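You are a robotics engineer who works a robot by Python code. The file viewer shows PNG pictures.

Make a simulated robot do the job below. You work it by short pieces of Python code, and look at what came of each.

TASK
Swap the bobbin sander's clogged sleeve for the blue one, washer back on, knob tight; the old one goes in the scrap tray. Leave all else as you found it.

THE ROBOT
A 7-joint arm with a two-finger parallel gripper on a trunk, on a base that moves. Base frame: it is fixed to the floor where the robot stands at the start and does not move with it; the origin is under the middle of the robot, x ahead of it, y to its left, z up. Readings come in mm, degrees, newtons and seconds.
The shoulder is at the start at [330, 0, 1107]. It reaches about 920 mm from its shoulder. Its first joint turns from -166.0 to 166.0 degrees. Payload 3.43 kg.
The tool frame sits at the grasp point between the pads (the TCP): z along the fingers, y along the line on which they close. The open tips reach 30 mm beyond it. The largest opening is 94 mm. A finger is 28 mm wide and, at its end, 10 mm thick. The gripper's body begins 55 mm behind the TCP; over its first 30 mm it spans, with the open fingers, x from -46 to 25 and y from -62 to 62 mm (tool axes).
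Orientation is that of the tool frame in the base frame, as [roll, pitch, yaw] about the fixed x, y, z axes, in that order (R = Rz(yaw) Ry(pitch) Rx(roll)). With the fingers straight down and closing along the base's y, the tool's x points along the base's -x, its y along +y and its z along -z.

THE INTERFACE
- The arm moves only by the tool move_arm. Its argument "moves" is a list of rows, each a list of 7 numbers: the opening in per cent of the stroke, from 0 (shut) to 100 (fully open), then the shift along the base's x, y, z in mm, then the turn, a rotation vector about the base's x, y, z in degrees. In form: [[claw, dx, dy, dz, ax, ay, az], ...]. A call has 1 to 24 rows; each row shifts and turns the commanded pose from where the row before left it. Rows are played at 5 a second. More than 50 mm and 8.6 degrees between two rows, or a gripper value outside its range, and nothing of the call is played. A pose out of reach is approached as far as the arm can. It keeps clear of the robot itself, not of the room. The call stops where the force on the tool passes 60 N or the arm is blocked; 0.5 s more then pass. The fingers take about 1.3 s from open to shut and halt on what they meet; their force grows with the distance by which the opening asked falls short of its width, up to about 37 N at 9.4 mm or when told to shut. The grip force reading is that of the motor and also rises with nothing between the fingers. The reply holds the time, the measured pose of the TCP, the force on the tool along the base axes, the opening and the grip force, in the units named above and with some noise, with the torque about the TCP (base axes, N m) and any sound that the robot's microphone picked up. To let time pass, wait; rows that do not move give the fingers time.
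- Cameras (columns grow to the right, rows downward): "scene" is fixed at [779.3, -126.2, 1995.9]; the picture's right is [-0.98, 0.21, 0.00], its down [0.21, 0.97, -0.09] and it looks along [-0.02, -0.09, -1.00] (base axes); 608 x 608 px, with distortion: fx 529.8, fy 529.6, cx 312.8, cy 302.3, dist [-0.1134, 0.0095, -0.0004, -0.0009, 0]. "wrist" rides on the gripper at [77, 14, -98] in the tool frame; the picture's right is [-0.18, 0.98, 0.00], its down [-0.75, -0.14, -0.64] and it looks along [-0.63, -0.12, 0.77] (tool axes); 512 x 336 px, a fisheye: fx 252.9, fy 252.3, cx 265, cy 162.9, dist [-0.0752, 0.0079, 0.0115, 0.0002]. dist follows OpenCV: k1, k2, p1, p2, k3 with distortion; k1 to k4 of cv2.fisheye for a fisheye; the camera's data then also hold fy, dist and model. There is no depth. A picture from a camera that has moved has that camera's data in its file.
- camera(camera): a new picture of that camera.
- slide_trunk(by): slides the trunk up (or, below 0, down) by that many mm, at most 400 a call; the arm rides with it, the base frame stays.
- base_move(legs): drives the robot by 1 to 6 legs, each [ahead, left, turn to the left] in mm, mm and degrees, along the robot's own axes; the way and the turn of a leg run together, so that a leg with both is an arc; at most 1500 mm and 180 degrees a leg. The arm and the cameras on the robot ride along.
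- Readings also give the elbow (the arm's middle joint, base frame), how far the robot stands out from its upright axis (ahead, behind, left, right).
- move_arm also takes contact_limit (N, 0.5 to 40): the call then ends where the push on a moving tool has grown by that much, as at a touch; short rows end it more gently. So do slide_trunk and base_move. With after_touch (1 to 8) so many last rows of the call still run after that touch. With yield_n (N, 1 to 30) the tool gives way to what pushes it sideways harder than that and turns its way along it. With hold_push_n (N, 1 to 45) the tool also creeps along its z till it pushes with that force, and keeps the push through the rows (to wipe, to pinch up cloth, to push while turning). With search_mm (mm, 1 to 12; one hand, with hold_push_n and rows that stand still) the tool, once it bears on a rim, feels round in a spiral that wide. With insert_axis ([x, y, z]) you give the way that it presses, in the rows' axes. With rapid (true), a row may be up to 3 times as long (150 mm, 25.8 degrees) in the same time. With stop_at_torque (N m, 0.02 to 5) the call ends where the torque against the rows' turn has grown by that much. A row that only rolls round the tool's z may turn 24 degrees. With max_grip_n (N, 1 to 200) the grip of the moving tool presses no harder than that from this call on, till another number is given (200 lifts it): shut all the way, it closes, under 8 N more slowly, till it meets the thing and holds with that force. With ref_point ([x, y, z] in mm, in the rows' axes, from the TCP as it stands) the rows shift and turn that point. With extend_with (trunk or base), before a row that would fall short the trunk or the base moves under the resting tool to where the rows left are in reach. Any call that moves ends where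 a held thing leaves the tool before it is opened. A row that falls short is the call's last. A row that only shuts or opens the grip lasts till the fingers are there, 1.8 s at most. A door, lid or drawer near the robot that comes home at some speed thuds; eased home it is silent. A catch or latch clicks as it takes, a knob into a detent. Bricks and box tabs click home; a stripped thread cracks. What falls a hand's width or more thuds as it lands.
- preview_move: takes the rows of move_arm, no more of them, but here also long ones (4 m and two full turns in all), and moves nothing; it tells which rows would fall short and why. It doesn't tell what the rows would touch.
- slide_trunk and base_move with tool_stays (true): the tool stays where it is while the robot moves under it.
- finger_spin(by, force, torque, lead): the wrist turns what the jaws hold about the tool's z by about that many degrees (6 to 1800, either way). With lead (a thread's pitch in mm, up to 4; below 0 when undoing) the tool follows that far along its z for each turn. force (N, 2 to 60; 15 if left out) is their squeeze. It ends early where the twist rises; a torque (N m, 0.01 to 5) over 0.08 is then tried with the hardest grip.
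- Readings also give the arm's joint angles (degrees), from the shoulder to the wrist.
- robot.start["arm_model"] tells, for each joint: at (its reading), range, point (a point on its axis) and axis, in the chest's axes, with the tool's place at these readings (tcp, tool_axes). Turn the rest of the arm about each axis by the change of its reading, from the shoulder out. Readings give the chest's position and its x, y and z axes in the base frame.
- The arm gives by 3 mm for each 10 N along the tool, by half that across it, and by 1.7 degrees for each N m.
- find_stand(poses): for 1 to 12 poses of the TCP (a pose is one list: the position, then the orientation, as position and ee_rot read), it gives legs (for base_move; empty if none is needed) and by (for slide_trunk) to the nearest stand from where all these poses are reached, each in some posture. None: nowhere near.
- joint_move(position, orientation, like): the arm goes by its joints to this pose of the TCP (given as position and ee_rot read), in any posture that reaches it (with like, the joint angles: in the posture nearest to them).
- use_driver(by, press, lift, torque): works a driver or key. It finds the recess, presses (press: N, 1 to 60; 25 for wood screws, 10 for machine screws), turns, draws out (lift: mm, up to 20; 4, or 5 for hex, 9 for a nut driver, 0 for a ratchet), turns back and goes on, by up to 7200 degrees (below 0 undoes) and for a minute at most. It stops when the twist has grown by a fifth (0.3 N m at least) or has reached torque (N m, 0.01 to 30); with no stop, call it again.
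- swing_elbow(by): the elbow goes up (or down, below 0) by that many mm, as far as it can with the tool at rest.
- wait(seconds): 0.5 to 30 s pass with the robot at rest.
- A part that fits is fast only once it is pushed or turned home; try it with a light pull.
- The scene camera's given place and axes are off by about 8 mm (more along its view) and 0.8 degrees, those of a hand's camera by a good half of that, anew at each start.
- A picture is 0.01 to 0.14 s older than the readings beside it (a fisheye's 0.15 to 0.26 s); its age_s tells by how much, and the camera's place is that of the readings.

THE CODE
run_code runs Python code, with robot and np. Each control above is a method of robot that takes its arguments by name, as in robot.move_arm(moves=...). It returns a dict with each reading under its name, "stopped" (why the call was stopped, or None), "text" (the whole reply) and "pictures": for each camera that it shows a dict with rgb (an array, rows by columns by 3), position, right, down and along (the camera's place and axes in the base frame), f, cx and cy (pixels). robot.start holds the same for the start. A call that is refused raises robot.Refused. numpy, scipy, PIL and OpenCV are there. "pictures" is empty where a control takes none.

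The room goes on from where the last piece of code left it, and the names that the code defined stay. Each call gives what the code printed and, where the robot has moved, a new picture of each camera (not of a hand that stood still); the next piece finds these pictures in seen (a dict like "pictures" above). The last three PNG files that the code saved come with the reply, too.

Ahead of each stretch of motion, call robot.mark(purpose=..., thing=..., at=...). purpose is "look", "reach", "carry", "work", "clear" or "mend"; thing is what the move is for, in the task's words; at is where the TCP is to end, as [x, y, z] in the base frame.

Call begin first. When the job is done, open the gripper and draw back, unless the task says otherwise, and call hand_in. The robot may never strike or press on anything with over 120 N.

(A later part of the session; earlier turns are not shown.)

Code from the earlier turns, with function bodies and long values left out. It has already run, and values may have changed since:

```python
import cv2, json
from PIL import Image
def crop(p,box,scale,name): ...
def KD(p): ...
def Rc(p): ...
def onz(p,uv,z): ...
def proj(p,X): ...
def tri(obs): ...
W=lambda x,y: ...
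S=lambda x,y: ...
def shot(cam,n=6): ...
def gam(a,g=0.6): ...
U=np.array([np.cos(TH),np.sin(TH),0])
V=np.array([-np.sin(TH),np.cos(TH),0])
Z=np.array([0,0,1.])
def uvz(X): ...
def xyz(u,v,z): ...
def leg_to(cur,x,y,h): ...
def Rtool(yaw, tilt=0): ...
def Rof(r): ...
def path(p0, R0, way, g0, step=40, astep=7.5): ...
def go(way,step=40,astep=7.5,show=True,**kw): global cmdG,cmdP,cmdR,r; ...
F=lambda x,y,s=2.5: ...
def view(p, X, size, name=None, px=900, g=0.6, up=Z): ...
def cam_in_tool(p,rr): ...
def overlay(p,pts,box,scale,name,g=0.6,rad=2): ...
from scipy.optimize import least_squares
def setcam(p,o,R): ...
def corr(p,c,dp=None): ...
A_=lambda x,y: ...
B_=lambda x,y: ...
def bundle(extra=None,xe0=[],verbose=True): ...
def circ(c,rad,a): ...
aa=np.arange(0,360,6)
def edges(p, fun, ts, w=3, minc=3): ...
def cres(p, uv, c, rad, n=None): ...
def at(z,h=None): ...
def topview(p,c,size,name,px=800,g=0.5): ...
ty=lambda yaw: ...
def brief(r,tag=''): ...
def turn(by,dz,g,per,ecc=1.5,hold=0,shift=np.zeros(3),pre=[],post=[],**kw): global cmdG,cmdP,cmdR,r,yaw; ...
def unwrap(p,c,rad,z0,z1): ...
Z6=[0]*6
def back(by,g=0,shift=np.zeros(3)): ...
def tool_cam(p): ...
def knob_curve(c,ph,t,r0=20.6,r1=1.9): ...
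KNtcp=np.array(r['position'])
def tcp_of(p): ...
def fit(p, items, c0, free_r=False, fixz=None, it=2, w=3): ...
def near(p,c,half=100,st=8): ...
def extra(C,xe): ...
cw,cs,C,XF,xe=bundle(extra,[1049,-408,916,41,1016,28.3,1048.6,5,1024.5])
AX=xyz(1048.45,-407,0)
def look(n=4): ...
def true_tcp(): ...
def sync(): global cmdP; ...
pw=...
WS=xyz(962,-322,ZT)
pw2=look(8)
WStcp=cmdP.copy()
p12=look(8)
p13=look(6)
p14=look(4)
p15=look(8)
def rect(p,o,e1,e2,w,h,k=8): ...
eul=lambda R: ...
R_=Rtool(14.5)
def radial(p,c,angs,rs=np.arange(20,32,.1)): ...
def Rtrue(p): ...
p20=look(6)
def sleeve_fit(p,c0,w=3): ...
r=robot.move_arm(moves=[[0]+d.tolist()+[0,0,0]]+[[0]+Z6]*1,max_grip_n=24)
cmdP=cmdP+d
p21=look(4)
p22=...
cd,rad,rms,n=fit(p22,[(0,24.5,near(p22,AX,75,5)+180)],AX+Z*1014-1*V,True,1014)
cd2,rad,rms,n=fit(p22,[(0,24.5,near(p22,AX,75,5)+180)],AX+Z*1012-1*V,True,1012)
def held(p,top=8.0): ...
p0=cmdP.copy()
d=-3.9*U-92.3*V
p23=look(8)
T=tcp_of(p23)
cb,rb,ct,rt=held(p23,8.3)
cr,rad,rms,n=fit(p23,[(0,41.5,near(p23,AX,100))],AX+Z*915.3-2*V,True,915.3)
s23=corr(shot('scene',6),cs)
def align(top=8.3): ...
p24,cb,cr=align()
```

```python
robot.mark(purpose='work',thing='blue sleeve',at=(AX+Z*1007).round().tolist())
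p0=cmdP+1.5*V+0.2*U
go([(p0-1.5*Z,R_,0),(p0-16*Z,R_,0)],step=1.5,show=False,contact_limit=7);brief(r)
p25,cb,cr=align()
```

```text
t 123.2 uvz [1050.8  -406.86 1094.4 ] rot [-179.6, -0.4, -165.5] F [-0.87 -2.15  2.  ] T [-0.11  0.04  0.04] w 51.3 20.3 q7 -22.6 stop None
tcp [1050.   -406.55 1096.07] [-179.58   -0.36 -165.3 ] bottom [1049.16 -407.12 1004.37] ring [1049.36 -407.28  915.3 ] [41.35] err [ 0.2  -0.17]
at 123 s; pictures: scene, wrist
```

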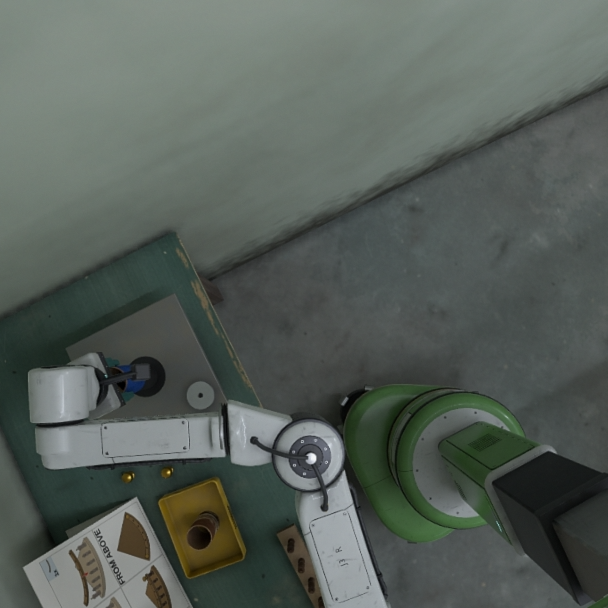

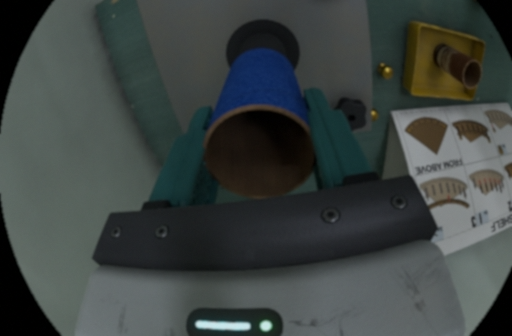

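```python
go([(cmdP-0.4*V-0.1*U-5*Z,R_,0),(cmdP-0.5*V-0.2*U-80*Z,R_,0)],step=5,show=False,contact_limit=16);brief(r);print(uvz(true_tcp()))
if not r['stopped']:
    go([(cmdP-18*Z,R_,0)],step=2,show=False,contact_limit=10);brief(r);print(uvz(true_tcp()))
p26=look(6)
Image.fromarray(cv2.resize(gam(np.hstack([q['rgb'][0:220,170:350] for q in(p13,p26)]),.5),None,fx=4,fy=4,interpolation=cv2.INTER_CUBIC)).save('a.png')
```

```text
t 127.3 uvz [1048.68 -408.69 1015.1 ] rot [-179.8, -0.3, -165.5] F [-0.36 -2.18  2.1 ] T [-0.01  0.01 -0.03] w 51.3 20.5 q7 -22.9 stop None
[1049.18 -407.65 1016.65]
 t 129.4 uvz [1048.27 -407.86 1005.3 ] rot [-179.8, -0.2, -165.5] F [-0.22 -3.66  1.4 ] T [-0.06 -0.02  0.02] w 51.3 20.0 q7 -23.0 stop stopped in row 8: the force on the tool changed by as much as was asked; the commanded pose now lies on the row's line, as far along as the tool got
   >> stopped in row 8: the force on the tool changed by as much as was asked; the commanded pose now lies on the row's line, as far along as the tool got
[1047.96 -407.53 1006.1 ]
at 129 s; pictures: scene, wrist, a.png
```

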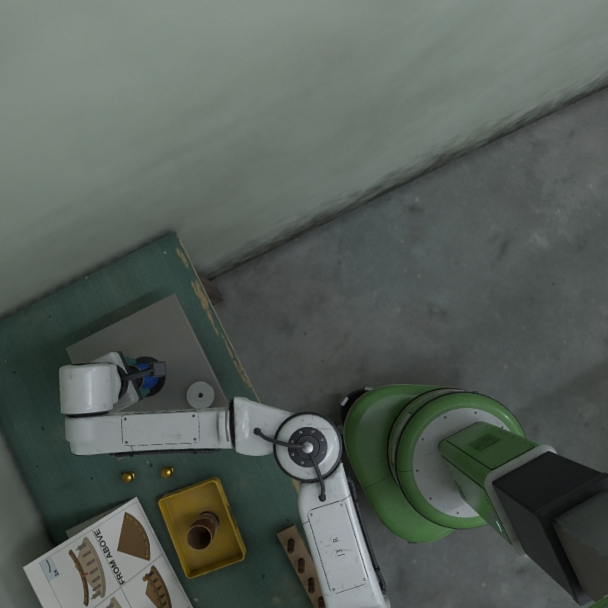

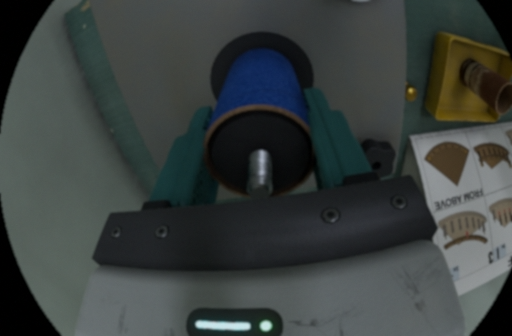

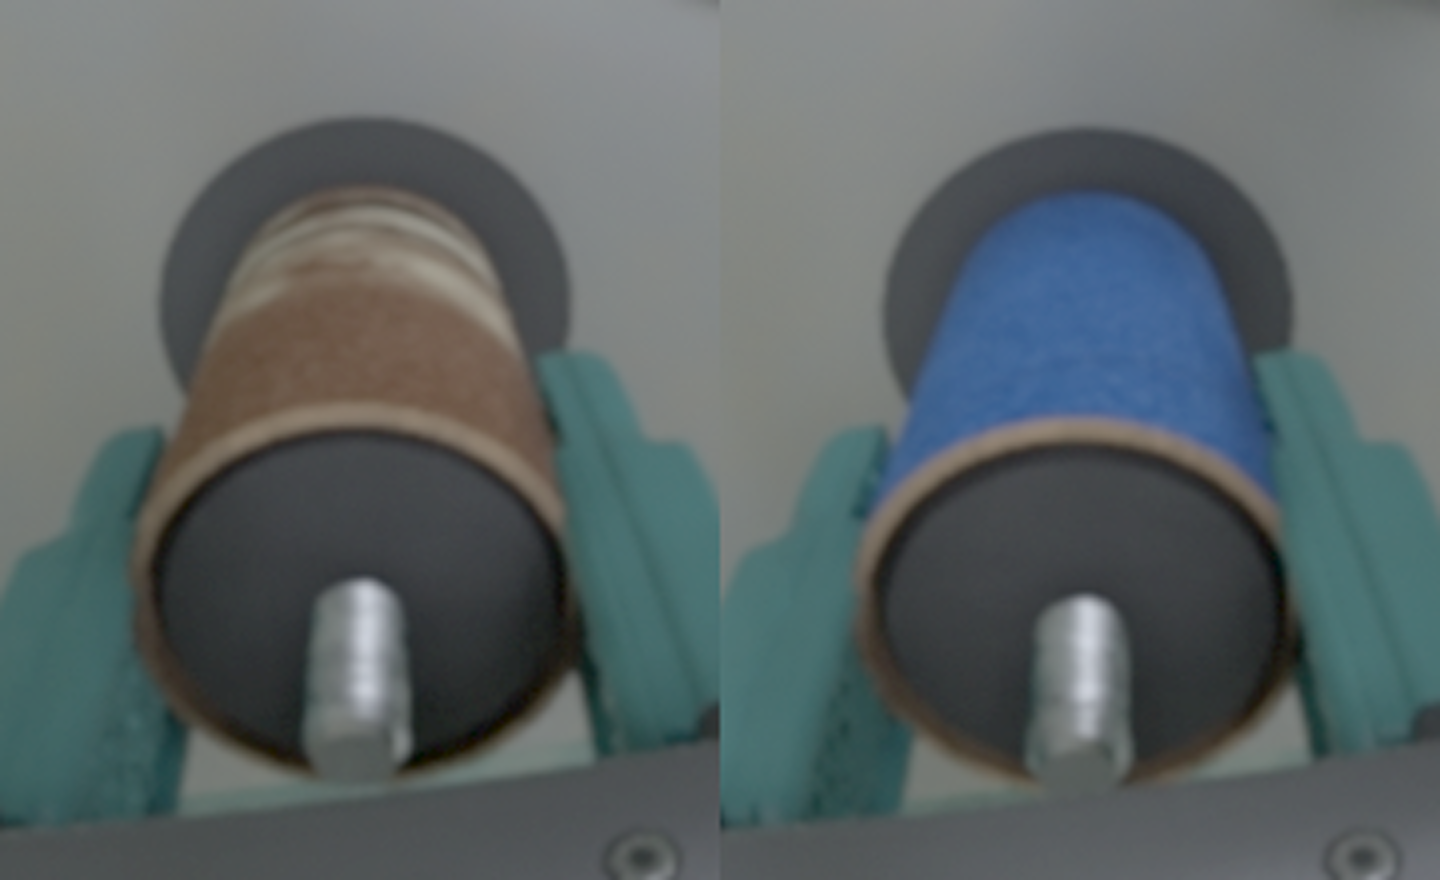

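```python
sync();cmdR=R_;p0=cmdP.copy()
robot.mark(purpose='clear',thing='blue sleeve',at=(p0+Z*50).round().tolist())
go([(p0,R_,80),(p0+Z*48,R_,80)],step=30,show=False,max_grip_n=200);brief(r)
p27=look(4)
robot.mark(purpose='reach',thing='washer',at=WStcp.round().tolist())
R6=Rtool(60)
go([(xyz(1032,-395,1078),Rtool(22),80),(xyz(1000,-362,1078),Rtool(38),80),(xyz(970,-332,1048),Rtool(54),80),(WS+Z*92,R6,80),(WS+Z*62,R6,80),(WS+Z*52,R6,80)],step=45,astep=8.5,show=False);brief(r)
p28=look(6)
def wfit(p,c0,fz=None,w=4):
    c,_,e,n=fit(p,[(0,5.6,np.arange(0,360,15))],c0,True,c0[2],w=w)
    rh=_
    c,rad,rms,n=fit(p,[(0,28,np.r_[near(p,c,60,5)+180,near(p,c,50,5)])],c,False,fz,w=1.5)
    return c,rh,rms
c,rh,rms=wfit(p28,WS+Z*8.3,923.3,w=6);print(uvz(c),rh,rms,uvz(tcp_of(p28)),eul(Rtrue(p28)))
c_,rh,rms=wfit(p28,c);print(uvz(c_),rh,rms)
overlay(p28,np.vstack([circ(c,28,aa),circ(c,5.6,aa[::2])]),(190,20,340,170),6,'a.png',rad=1)
```

```text
t 131.7 uvz [1048.89 -406.67 1054.1 ] rot [-179.8, -0.3, -165.5] F [ 0.41 -0.    0.4 ] T [ 0.01 -0.02  0.03] w 75.4 0.2 q7 -22.4 stop None
 t 133.6 uvz [ 964.39 -321.61  967.7 ] rot [-180.0, -0.2, -119.9] F [-0.22 -0.05  0.1 ] T [ 0.04 -0.02  0.01] w 75.4 0.0 q7 -60.8 stop None
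[ 960.56 -325.04  923.29] [4.86] 0.7277597239969681 [ 964.03 -320.2   966.98] [179.97045006719057, -0.11973926847923737, -119.83073498267728]
[ 961.81 -322.9   919.22] [4.86] 0.1364831687120425
at 134 s; pictures: scene, wrist, a.png
```

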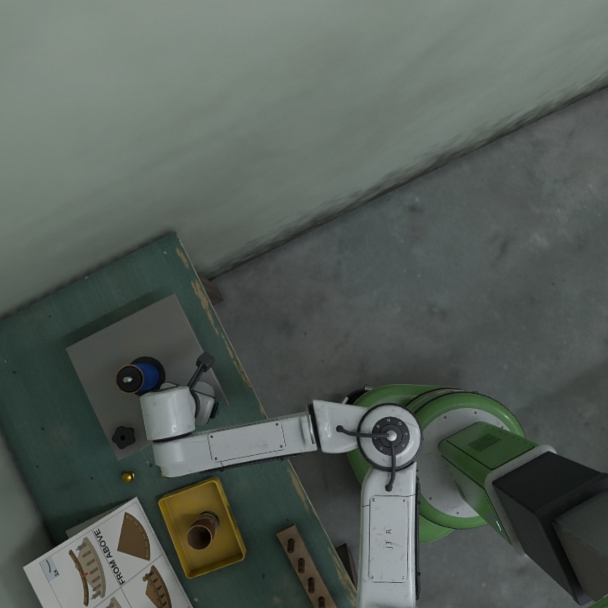

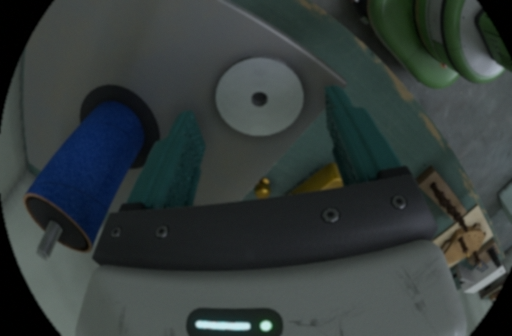

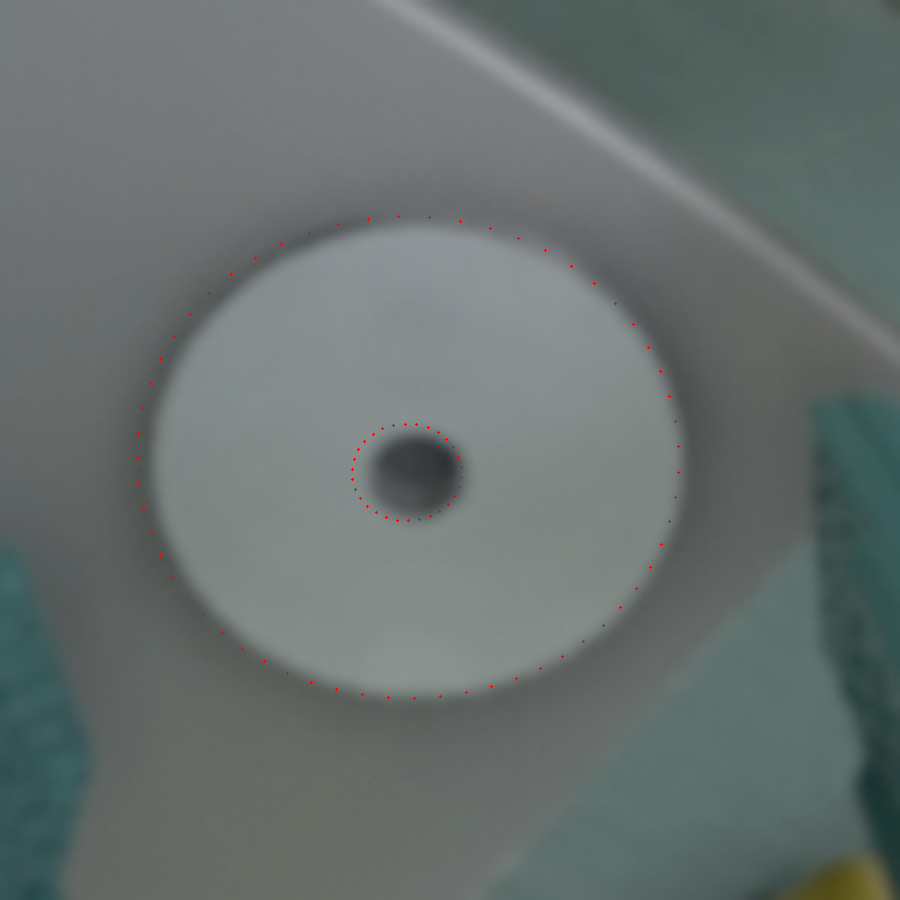

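```python
sync();P=xyz(961.5,-323.2,952)
go([(P,R6,76)],step=8,show=False);brief(r)
rows=[[76,0,0,-1.5,0,0,0]]*10+[[76,0,0,.8,0,0,0]]
r=robot.move_arm(moves=rows,contact_limit=2.5,after_touch=1);brief(r)
p29=look(4);q=tool_cam(p29);c,rh,rms=wfit(q,np.array([0,0,-22.5]),-22.5,w=6);print(c,rh,rms,wfit(q,c),uvz(tcp_of(p29)))
```

```text
t 134.6 uvz [ 959.77 -326.71  952.1 ] rot [-180.0, -0.2, -119.9] F [-0.03 -0.51  0.5 ] T [0.02 0.   0.  ] w 71.6 0.2 q7 -62.0 stop None
 t 137.1 uvz [ 960.15 -327.23  946.3 ] rot [-180.0, -0.2, -119.9] F [-0.34  0.29  0.8 ] T [-0.01 -0.01  0.01] w 71.6 0.1 q7 -62.2 stop None
   >> a touch in row 7; it went on from row 11
[  2.18   1.17 -23.1 ] [5.] 0.9267600361977277 (array([  2.57,   1.06, -23.88]), array([5.04]), np.float64(0.0981686858253672)) [ 960.21 -325.6   946.98]
at 137 s; pictures: scene, wrist
```

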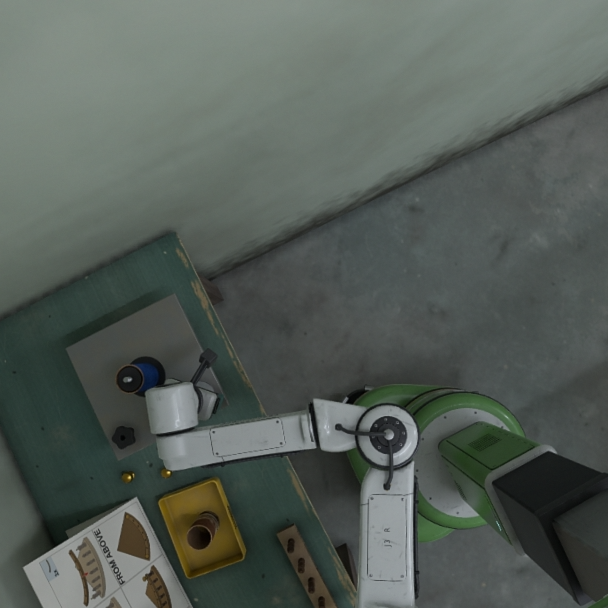

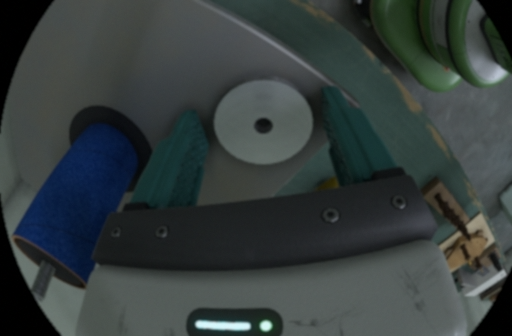

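```python
tx=lambda yaw:np.array([np.cos(np.radians(yaw)),np.sin(np.radians(yaw)),0])
sync();d=2.0*tx(60)+0.9*ty(60)
r=robot.move_arm(moves=[[66]+d.tolist()+[0,0,0],[0]+Z6]);cmdP=cmdP+d;brief(r,'grip')
p30=look(4);print(wfit(tool_cam(p30),np.array([0,0,-23.5])))
if 52<r['width']<57:
    robot.mark(purpose='carry',thing='washer',at=(AX+Z*1047).round().tolist())
    go([(cmdP+Z*10,R6,0),(xyz(965,-327,1030),R6,0),(xyz(985,-346,1076),R6,0),(xyz(1008,-367,1082),R6,0)],step=35,show=False);brief(r)
    p31=look(8);print(wfit(tool_cam(p31),np.array([0,0,-23.5])),uvz(tcp_of(p31)),eul(Rtrue(p31)))
    overlay(p31,np.vstack([circ(AX+Z*915.3,41.5,aa),circ(AX+Z*1015.5,27.2,aa),circ(AX+Z*1038,4,aa[::3])]),(100,0,340,190),5,'a.png',rad=1)
```

```text
grip t 138.2 uvz [ 961.   -324.76  947.2 ] rot [-180.0, -0.2, -119.9] F [ 0.75 -0.3   0.4 ] T [0.03 0.02 0.02] w 53.9 36.6 q7 -61.8 stop None
(array([ -0.34,  -0.05, -24.37]), array([5.04]), np.float64(0.11954349931887243))
 t 140.1 uvz [1007.95 -366.86 1079.3 ] rot [-180.0, -0.3, -119.9] F [-0.46  0.22 -0.2 ] T [0.01 0.02 0.  ] w 53.9 36.7 q7 -63.3 stop None
(array([ -0.4 ,  -0.13, -24.24]), array([5.27]), np.float64(0.17492448269495608)) [1007.92 -366.29 1081.26] [179.93019235283774, -0.20354279957559324, -119.88379245298461]
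at 140 s; pictures: scene, wrist, a.png
```

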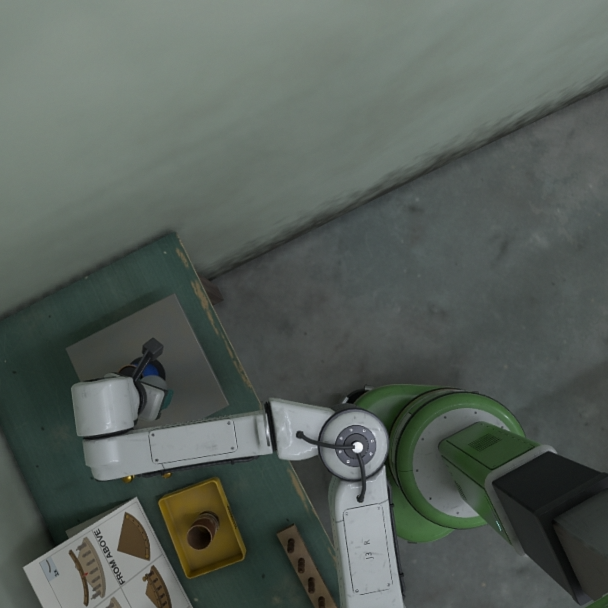

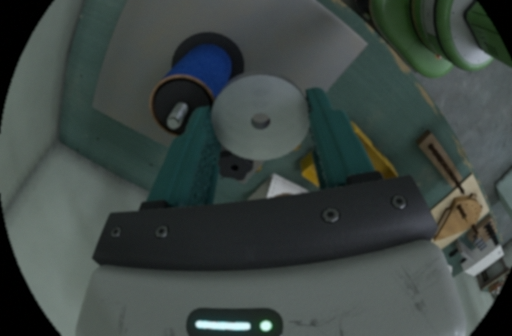

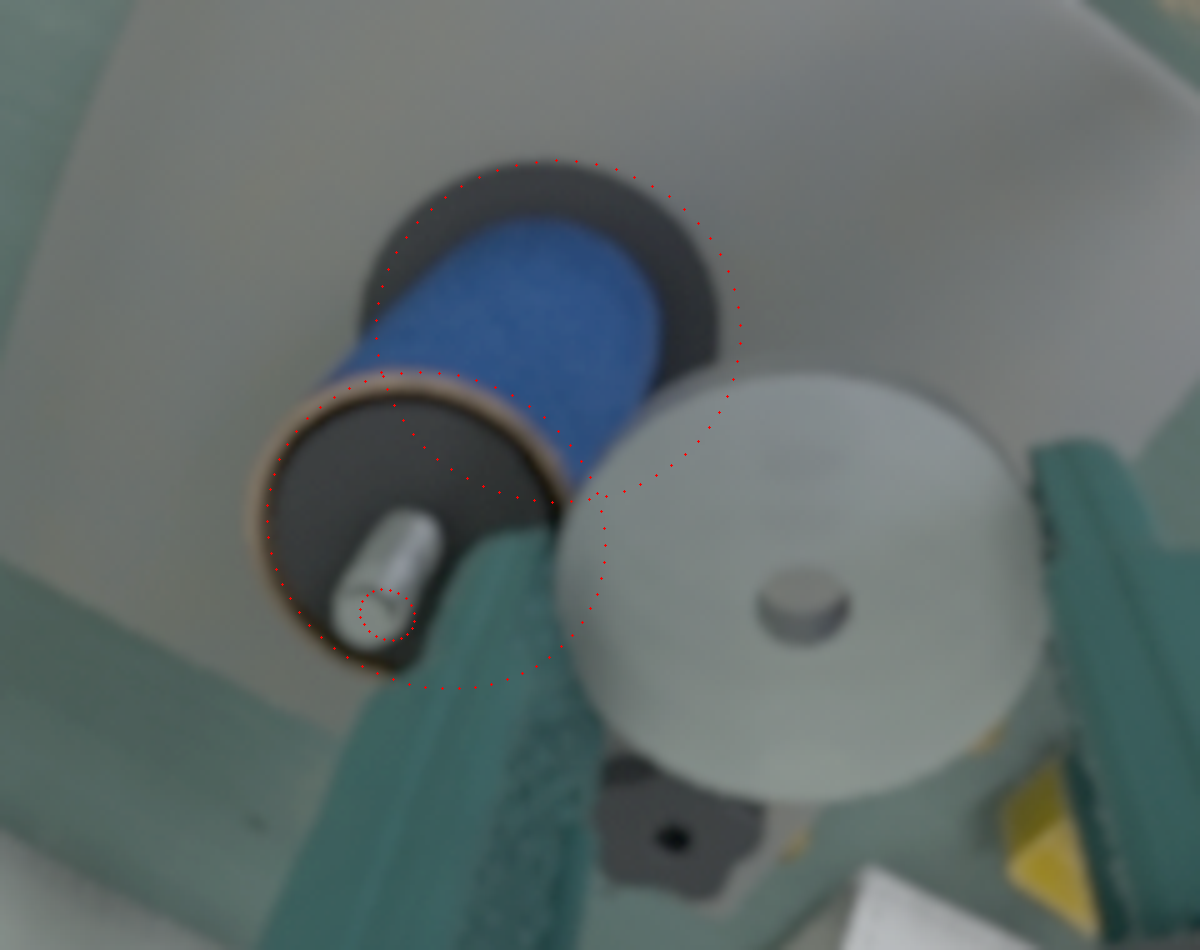

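```python
def spindle(p,c0=None,half=60):
    c0=AX if c0 is None else c0
    cr,rad,rms,n=fit(p,[(0,41.5,near(p,AX,85))],at(915.3,c0),True,915.3,w=5)
    cs_,rs,rms2,n=fit(p,[(0,24.6,near(p,AX,half,5))],at(1015.5,cr),False,1015.5,w=2)
    print('ring',uvz(cr),rad,'rim',uvz(cs_),round(rms2,2),'tcp',uvz(tcp_of(p)),np.round(eul(Rtrue(p)),2))
    return cr,cs_
for pp in (p12,p27,pw2): spindle(pp,half=45)
cr,cs_=spindle(p31,AX+2*U-2*V)
print('stud',uvz(onz(p31,(100+372/5-.5,616/5-.5),1038.5)))
def washer_c(p): return tcp_of(p)+Rtrue(p).apply([0.4,-0.1,28])
d=(cr+cs_)/2-washer_c(p31);d[2]=0;print(uvz(d))
if abs(np.linalg.norm(d)-61)<4:
    go([(cmdP+d*.85,R6,0),(cmdP+d-5*Z,R6,0)],step=20,show=False);brief(r)
    p32=look(8);cr,cs_=spindle(p32,cr,45);print('err',uvz(cr-washer_c(p32)),uvz(cs_-washer_c(p32)))
    overlay(p32,np.vstack([circ(cr,41.5,aa),circ(cs_,24.6,aa),circ(at(tcp_of(p32)[2]-24.2,cs_),28,aa)]),(180,10,340,170),6,'a.png',rad=1)
```

```text
ring [1049.71 -407.34  915.3 ] [41.21] rim [1049.49 -407.13 1015.5 ] 0.07 tcp [1046.3  -403.81 1066.5 ] [ 179.93   -0.18 -165.64]
ring [1048.05 -408.12  915.3 ] [41.35] rim [1047.14 -407.75 1015.5 ] 0.07 tcp [1048.46 -404.86 1055.44] [-179.78   -0.2  -165.27]
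ring [1050.31 -406.78  915.3 ] [41.64] rim [1049.83 -407.   1015.5 ] 0.12 tcp [1051.48 -407.12 1080.62] [-179.79   -0.21 -119.98]
ring [1050.03 -410.84  915.3 ] [41.11] rim [1049.94 -409.75 1015.5 ] 0.38 tcp [1007.92 -366.29 1081.26] [ 179.93   -0.2  -119.88]
stud [1049.42 -408.88 1038.5 ]
[ 42.38 -43.59   0.  ]
 t 141.2 uvz [1049.91 -408.7  1076.2 ] rot [-180.0, -0.2, -119.9] F [0.01 0.82 0.2 ] T [ 0.03 -0.02 -0.01] w 53.9 36.4 q7 -68.5 stop None
ring [1050.24 -407.74  915.3 ] [41.36] rim [1049.18 -407.51 1015.5 ] 0.11 tcp [1050.85 -408.16 1075.97] [ 179.93   -0.12 -119.78]
err [  -0.34    0.79 -132.67] [ -1.4    1.03 -32.47]
at 141 s; pictures: scene, wrist, a.png
```

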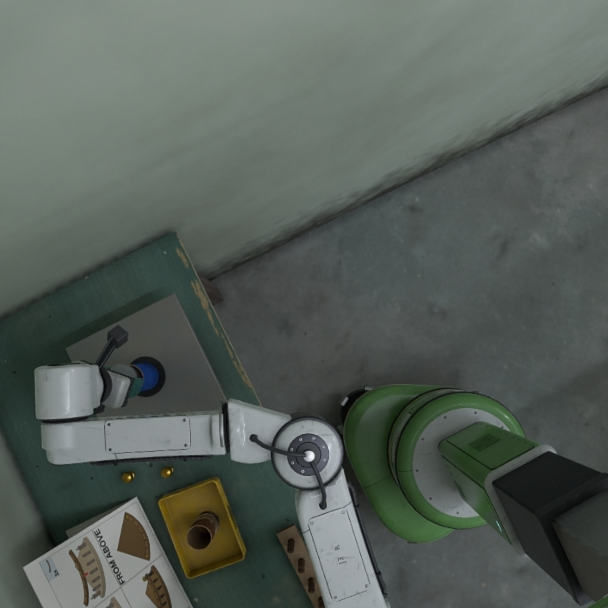

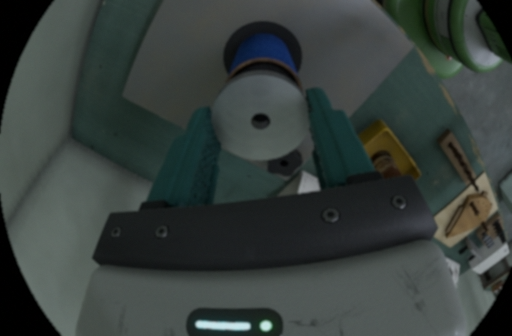

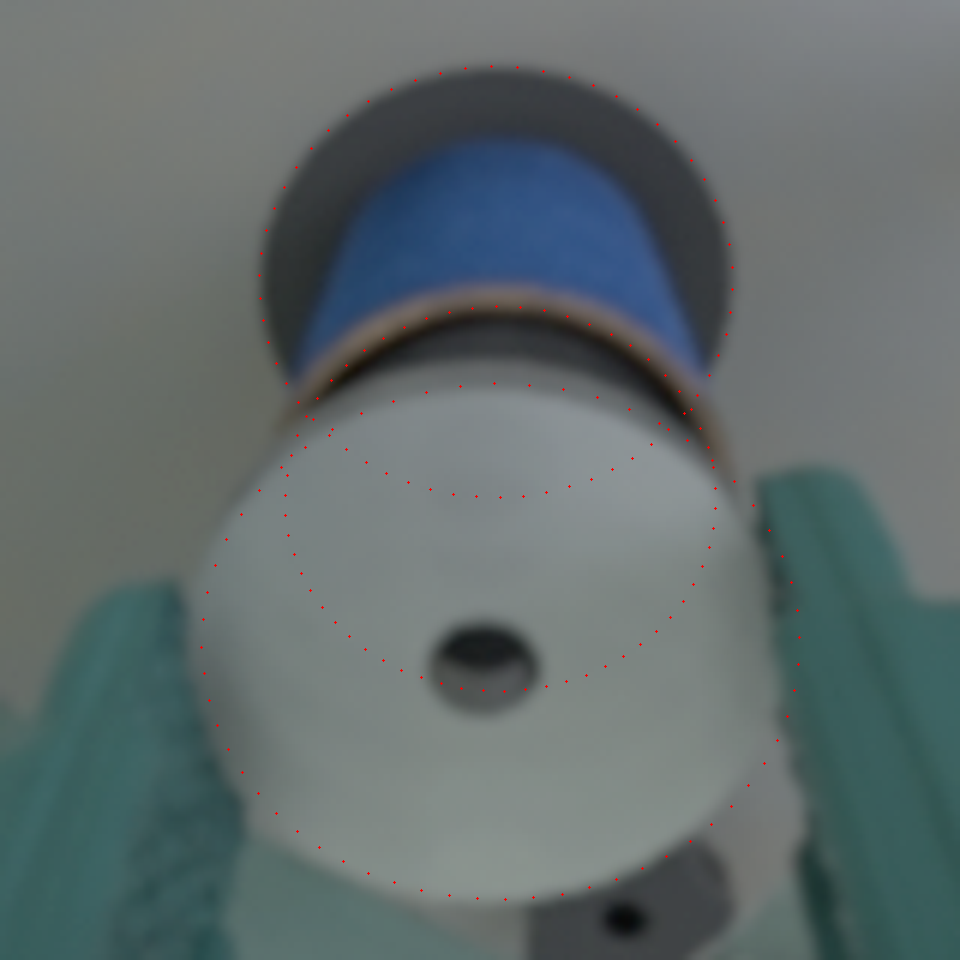

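```python
p0=cmdP-0.9*U+0.9*V
go([(p0-1.5*Z,R6,0),(p0-12*Z,R6,0)],step=1.5,show=False,contact_limit=6);brief(r);print(uvz(true_tcp()))
if not r['stopped']:
    go([(cmdP-24*Z,R6,0)],step=2.5,show=False,contact_limit=6);brief(r);print(uvz(true_tcp()))
p33=look(6);print(wfit(tool_cam(p33),np.array([0,0,-24.2])))
overlay(p33,[],(180,10,340,170),6,'a.png',rad=1)
```

```text
t 143.5 uvz [1048.82 -411.72 1069.  ] rot [-180.0, -0.3, -119.9] F [-0.22 -0.46  1.9 ] T [0.03 0.01 0.  ] w 53.9 36.8 q7 -68.6 stop stopped in row 9: the force on the tool changed by as much as was asked; the commanded pose now lies on the row's line, as far along as the tool got
   >> stopped in row 9: the force on the tool changed by as much as was asked; the commanded pose now lies on the row's line, as far along as the tool got
[1048.48 -409.27 1070.85]
(array([ -0.46,   0.06, -24.18]), array([5.14]), np.float64(0.22539004885140115))
at 144 s; pictures: scene, wrist, a.png
```

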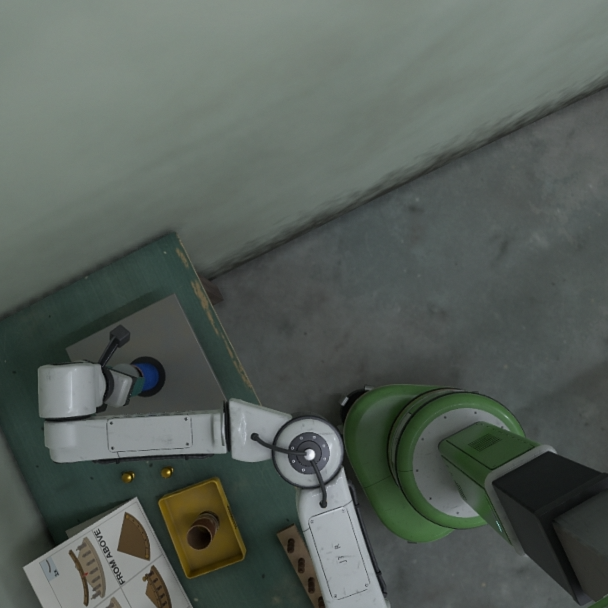

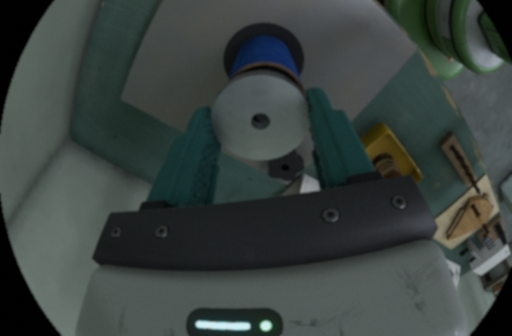

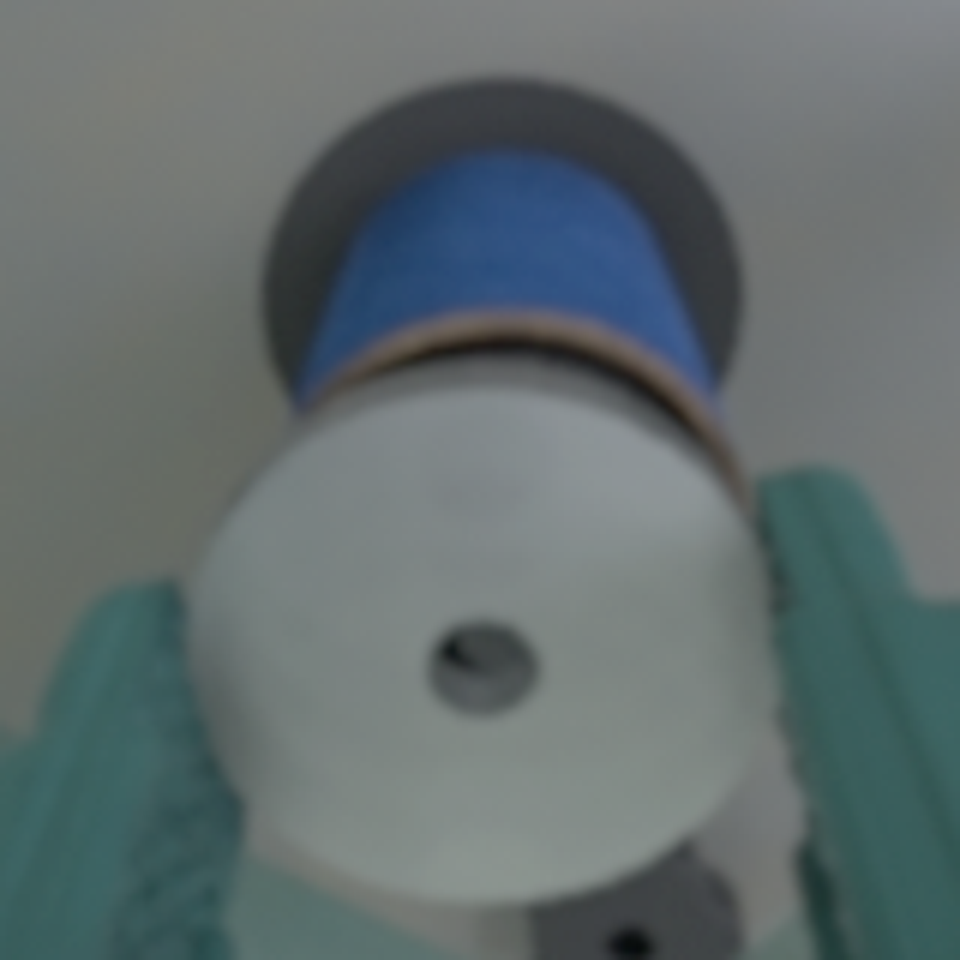

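```python
cr,cs_=spindle(p33,cr,45);print('err',uvz(cr-washer_c(p33)),uvz(cs_-washer_c(p33)))
for pp in (pw,):
    c,rad,rms,n=fit(pp,[(0,41.5,near(pp,AX,85))],AX+Z*915.3,True,915.3,w=5);print('ref on stud',uvz(c-tcp_of(pp)-Rtrue(pp).apply([0.7,0.1,25])),rad)
overlay(p33,[],(245,106,275,136),25,'a.png',g=.5)
```

```text
ring [1048.29 -407.38  915.3 ] [41.6] rim [1047.37 -407.19 1015.5 ] 0.29 tcp [1048.48 -409.27 1070.85] [ 179.98   -0.22 -119.75]
err [   0.11    2.32 -127.55] [ -0.81   2.51 -27.35]
ref on stud [   0.24    0.66 -106.46] [41.73]
at 144 s; pictures: a.png
```

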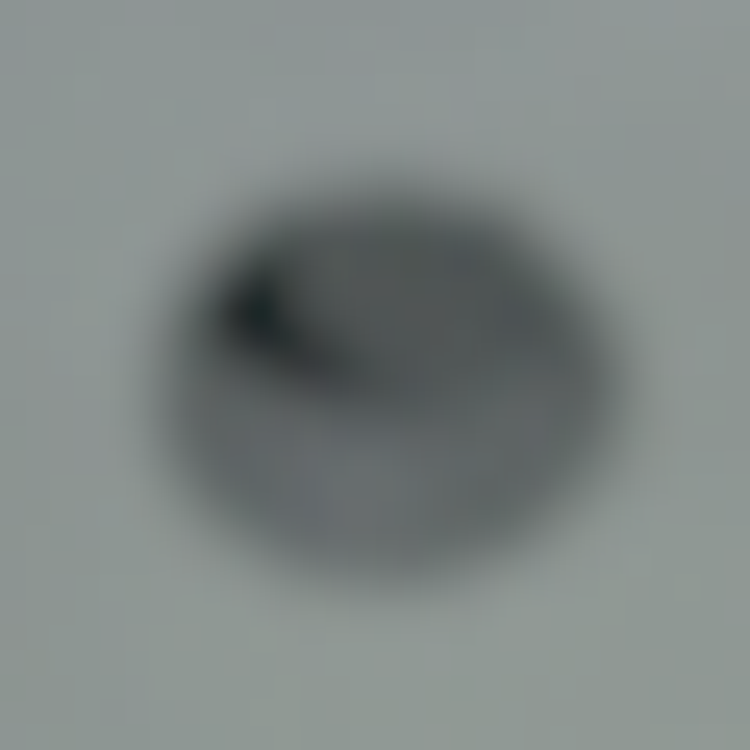

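```python
robot.mark(purpose='work',thing='washer',at=(AX+Z*1047).round().tolist())
sync();cmdR=R6
go([(cmdP+2.0*V-0.4*U-1.2*Z,R6,0),(cmdP+2.0*V-0.4*U-2.7*Z,R6,0)],step=.8,show=False,contact_limit=10);brief(r)
p34=look(6);cr,cs_=spindle(p34,cr,45);print('err',uvz(cr-washer_c(p34)),uvz(cs_-washer_c(p34)))
overlay(p34,[],(245,106,275,136),20,'a.png',g=.5)
```

```text
t 144.8 uvz [1049.35 -406.9  1065.5 ] rot [-180.0, -0.2, -119.9] F [-0.24 -0.14 -0.8 ] T [0.01 0.02 0.02] w 53.9 36.6 q7 -68.1 stop None
ring [1049.43 -407.72  915.3 ] [41.26] rim [1048.46 -407.74 1015.5 ] 0.13 tcp [1050.36 -407.05 1066.57] [ 180.     -0.14 -119.73]
err [  -0.67   -0.27 -123.27] [ -1.64  -0.28 -23.07]
at 145 s; pictures: scene, wrist, a.png
```

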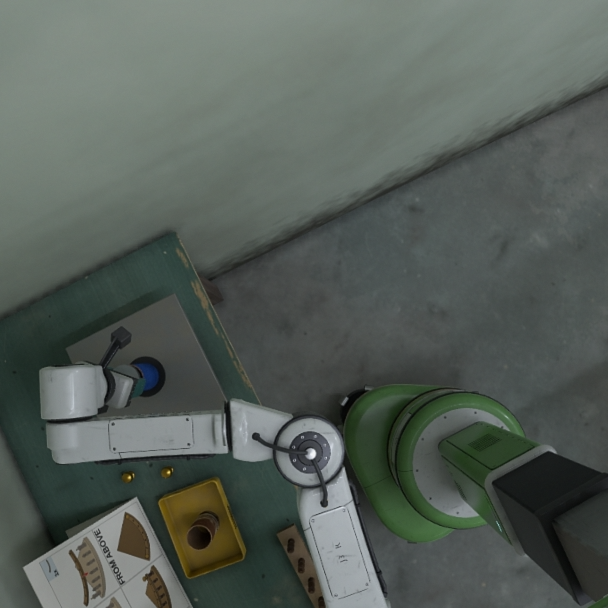

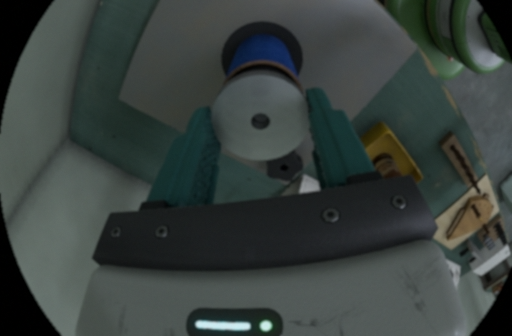

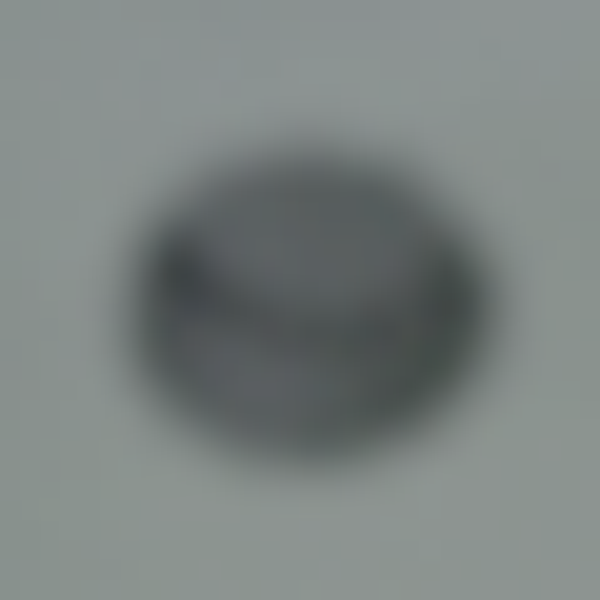

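```python
go([(cmdP-27*Z-0.3*U,R6,0)],step=2.5,show=False,contact_limit=7);brief(r);print(uvz(true_tcp()))
p35=look(6);print(wfit(tool_cam(p35),np.array([0,0,-24.2]),w=2))
Image.fromarray(cv2.resize(gam(np.hstack([q['rgb'][0:180,170:350] for q in(pw,p35)]),.6),None,fx=4,fy=4,interpolation=cv2.INTER_CUBIC)).save('a.png')
```

```text
t 147.5 uvz [1050.06 -408.53 1047.5 ] rot [-180.0, -0.3, -119.9] F [ 0.02 -0.32  0.9 ] T [-0.03  0.02 -0.01] w 53.9 36.8 q7 -68.4 stop stopped in row 11: the force on the tool changed by as much as was asked; the commanded pose now lies on the row's line, as far along as the tool got
   >> stopped in row 11: the force on the tool changed by as much as was asked; the commanded pose now lies on the row's line, as far along as the tool got
[1048.37 -407.33 1048.38]
(array([ -0.39,  -0.05, -24.31]), array([5.32]), np.float64(0.24075113586530125))
at 147 s; pictures: scene, wrist, a.png
```

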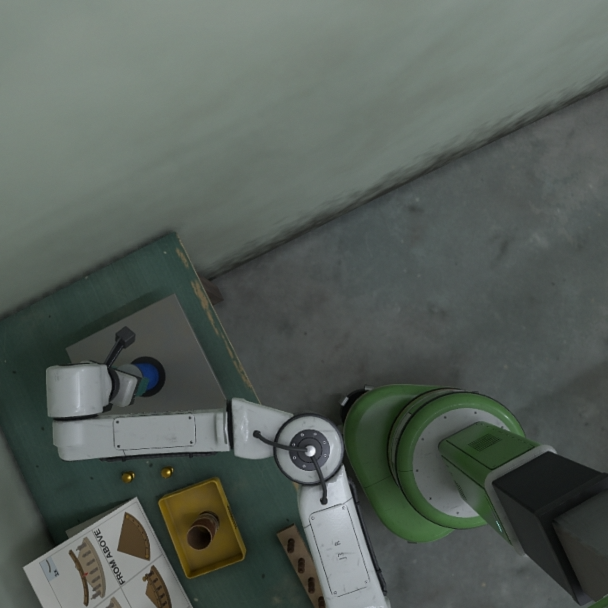

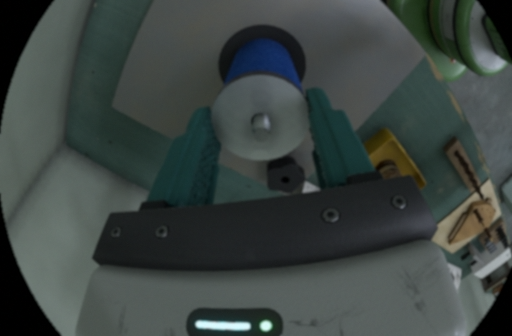

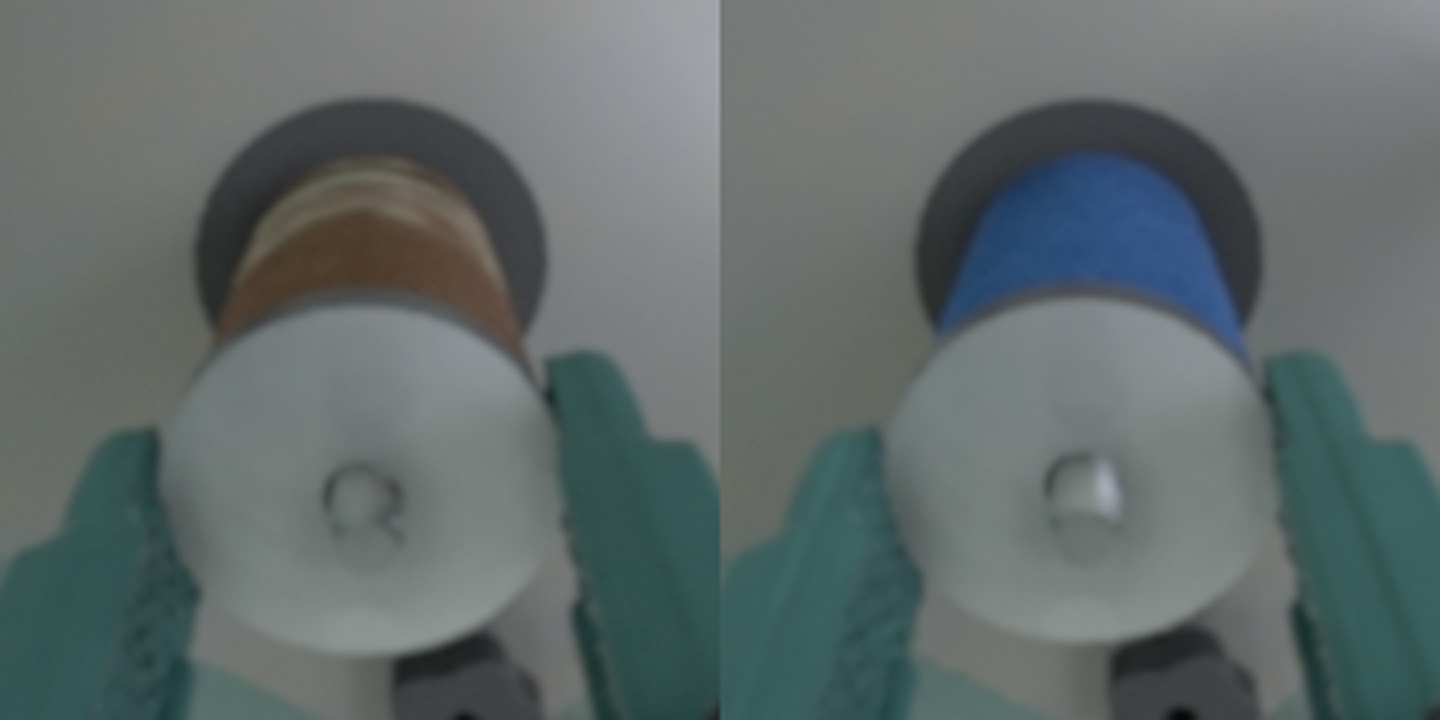

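```python
sync();cmdR=R6;p0=cmdP.copy()
robot.mark(purpose='clear',thing='washer',at=(p0+Z*34).round().tolist())
go([(p0,R6,76),(p0+Z*34,R6,76)],step=20,show=False);brief(r)
p36=look(4)
robot.mark(purpose='reach',thing='knob',at=KNtcp.round().tolist())
RK=Rtool(123);KN=xyz(1137,-316.5,916)
go([(xyz(1085,-368,1084),Rtool(85),72),(xyz(1122,-331,1055),Rtool(110),72),(KN+Z*95,RK,72),(KN+Z*62,RK,72)],step=40,astep=8.5,show=False);brief(r)
p37=look(6)
def kfit(p,c0,ph0,fz=None,w=5,sel=None):
    c,rh,e,n=fit(p,[(0,5.1,np.arange(0,360,15))],c0,True,c0[2],w=w)
    x=np.r_[c,ph0]
    for it in range(2):
        ts=np.arange(0,360,5) if sel is None else sel
        E=edges(p,lambda t:knob_curve(x[:3],x[3],t),ts,w=2.5 if it==0 else 1.5)
        H=edges(p,lambda t:circ(x[:3],5.1,t),np.arange(0,360,15),w=1.5)
        def f(y):
            X=onz(p,E,y[2])-y[:3];a=np.degrees(np.arctan2(X[:,1],X[:,0]))
            return np.r_[(np.hypot(X[:,0],X[:,1])-20.6-1.9*np.cos(np.radians(5*(a-y[3]))))*1.8,cres(p,H,y[:3],5.1),[(y[2]-fz)*10] if fz else []]
        o=least_squares(f,x,loss='soft_l1',f_scale=.3);x=o.x
    return x[:3],x[3],np.sqrt(np.mean(o.fun**2))
c,ph,e=kfit(p37,KN+Z*24,123+90,w=7,sel=np.arange(123-95,123+96,4));print(uvz(c),ph-90,e,uvz(tcp_of(p37)),eul(Rtrue(p37)))
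overlay(p37,np.vstack([knob_curve(c,ph,aa),circ(c,5.1,aa[::2])]),(190,40,330,170),7,'a.png',rad=1)
```

```text
t 148.9 uvz [1050.86 -408.22 1082.3 ] rot [-179.9, -0.3, -119.9] F [ 0.02 -1.14 -0.5 ] T [ 0.01 -0.01  0.01] w 72.3 0.1 q7 -68.2 stop None
 t 151.3 uvz [1138.46 -315.91  978.2 ] rot [-179.8, -0.2, -56.7] F [ 0.57 -1.39 -0.2 ] T [-0.01  0.02  0.  ] w 67.9 0.1 q7 -113.4 stop None
[1136.1  -315.62  940.73] 123.14519722855314 0.5064827857008555 [1138.03 -316.16  978.49] [-179.8948354616553, -0.29405256925233, -56.81343939554161]
at 151 s; pictures: scene, wrist, a.png
```

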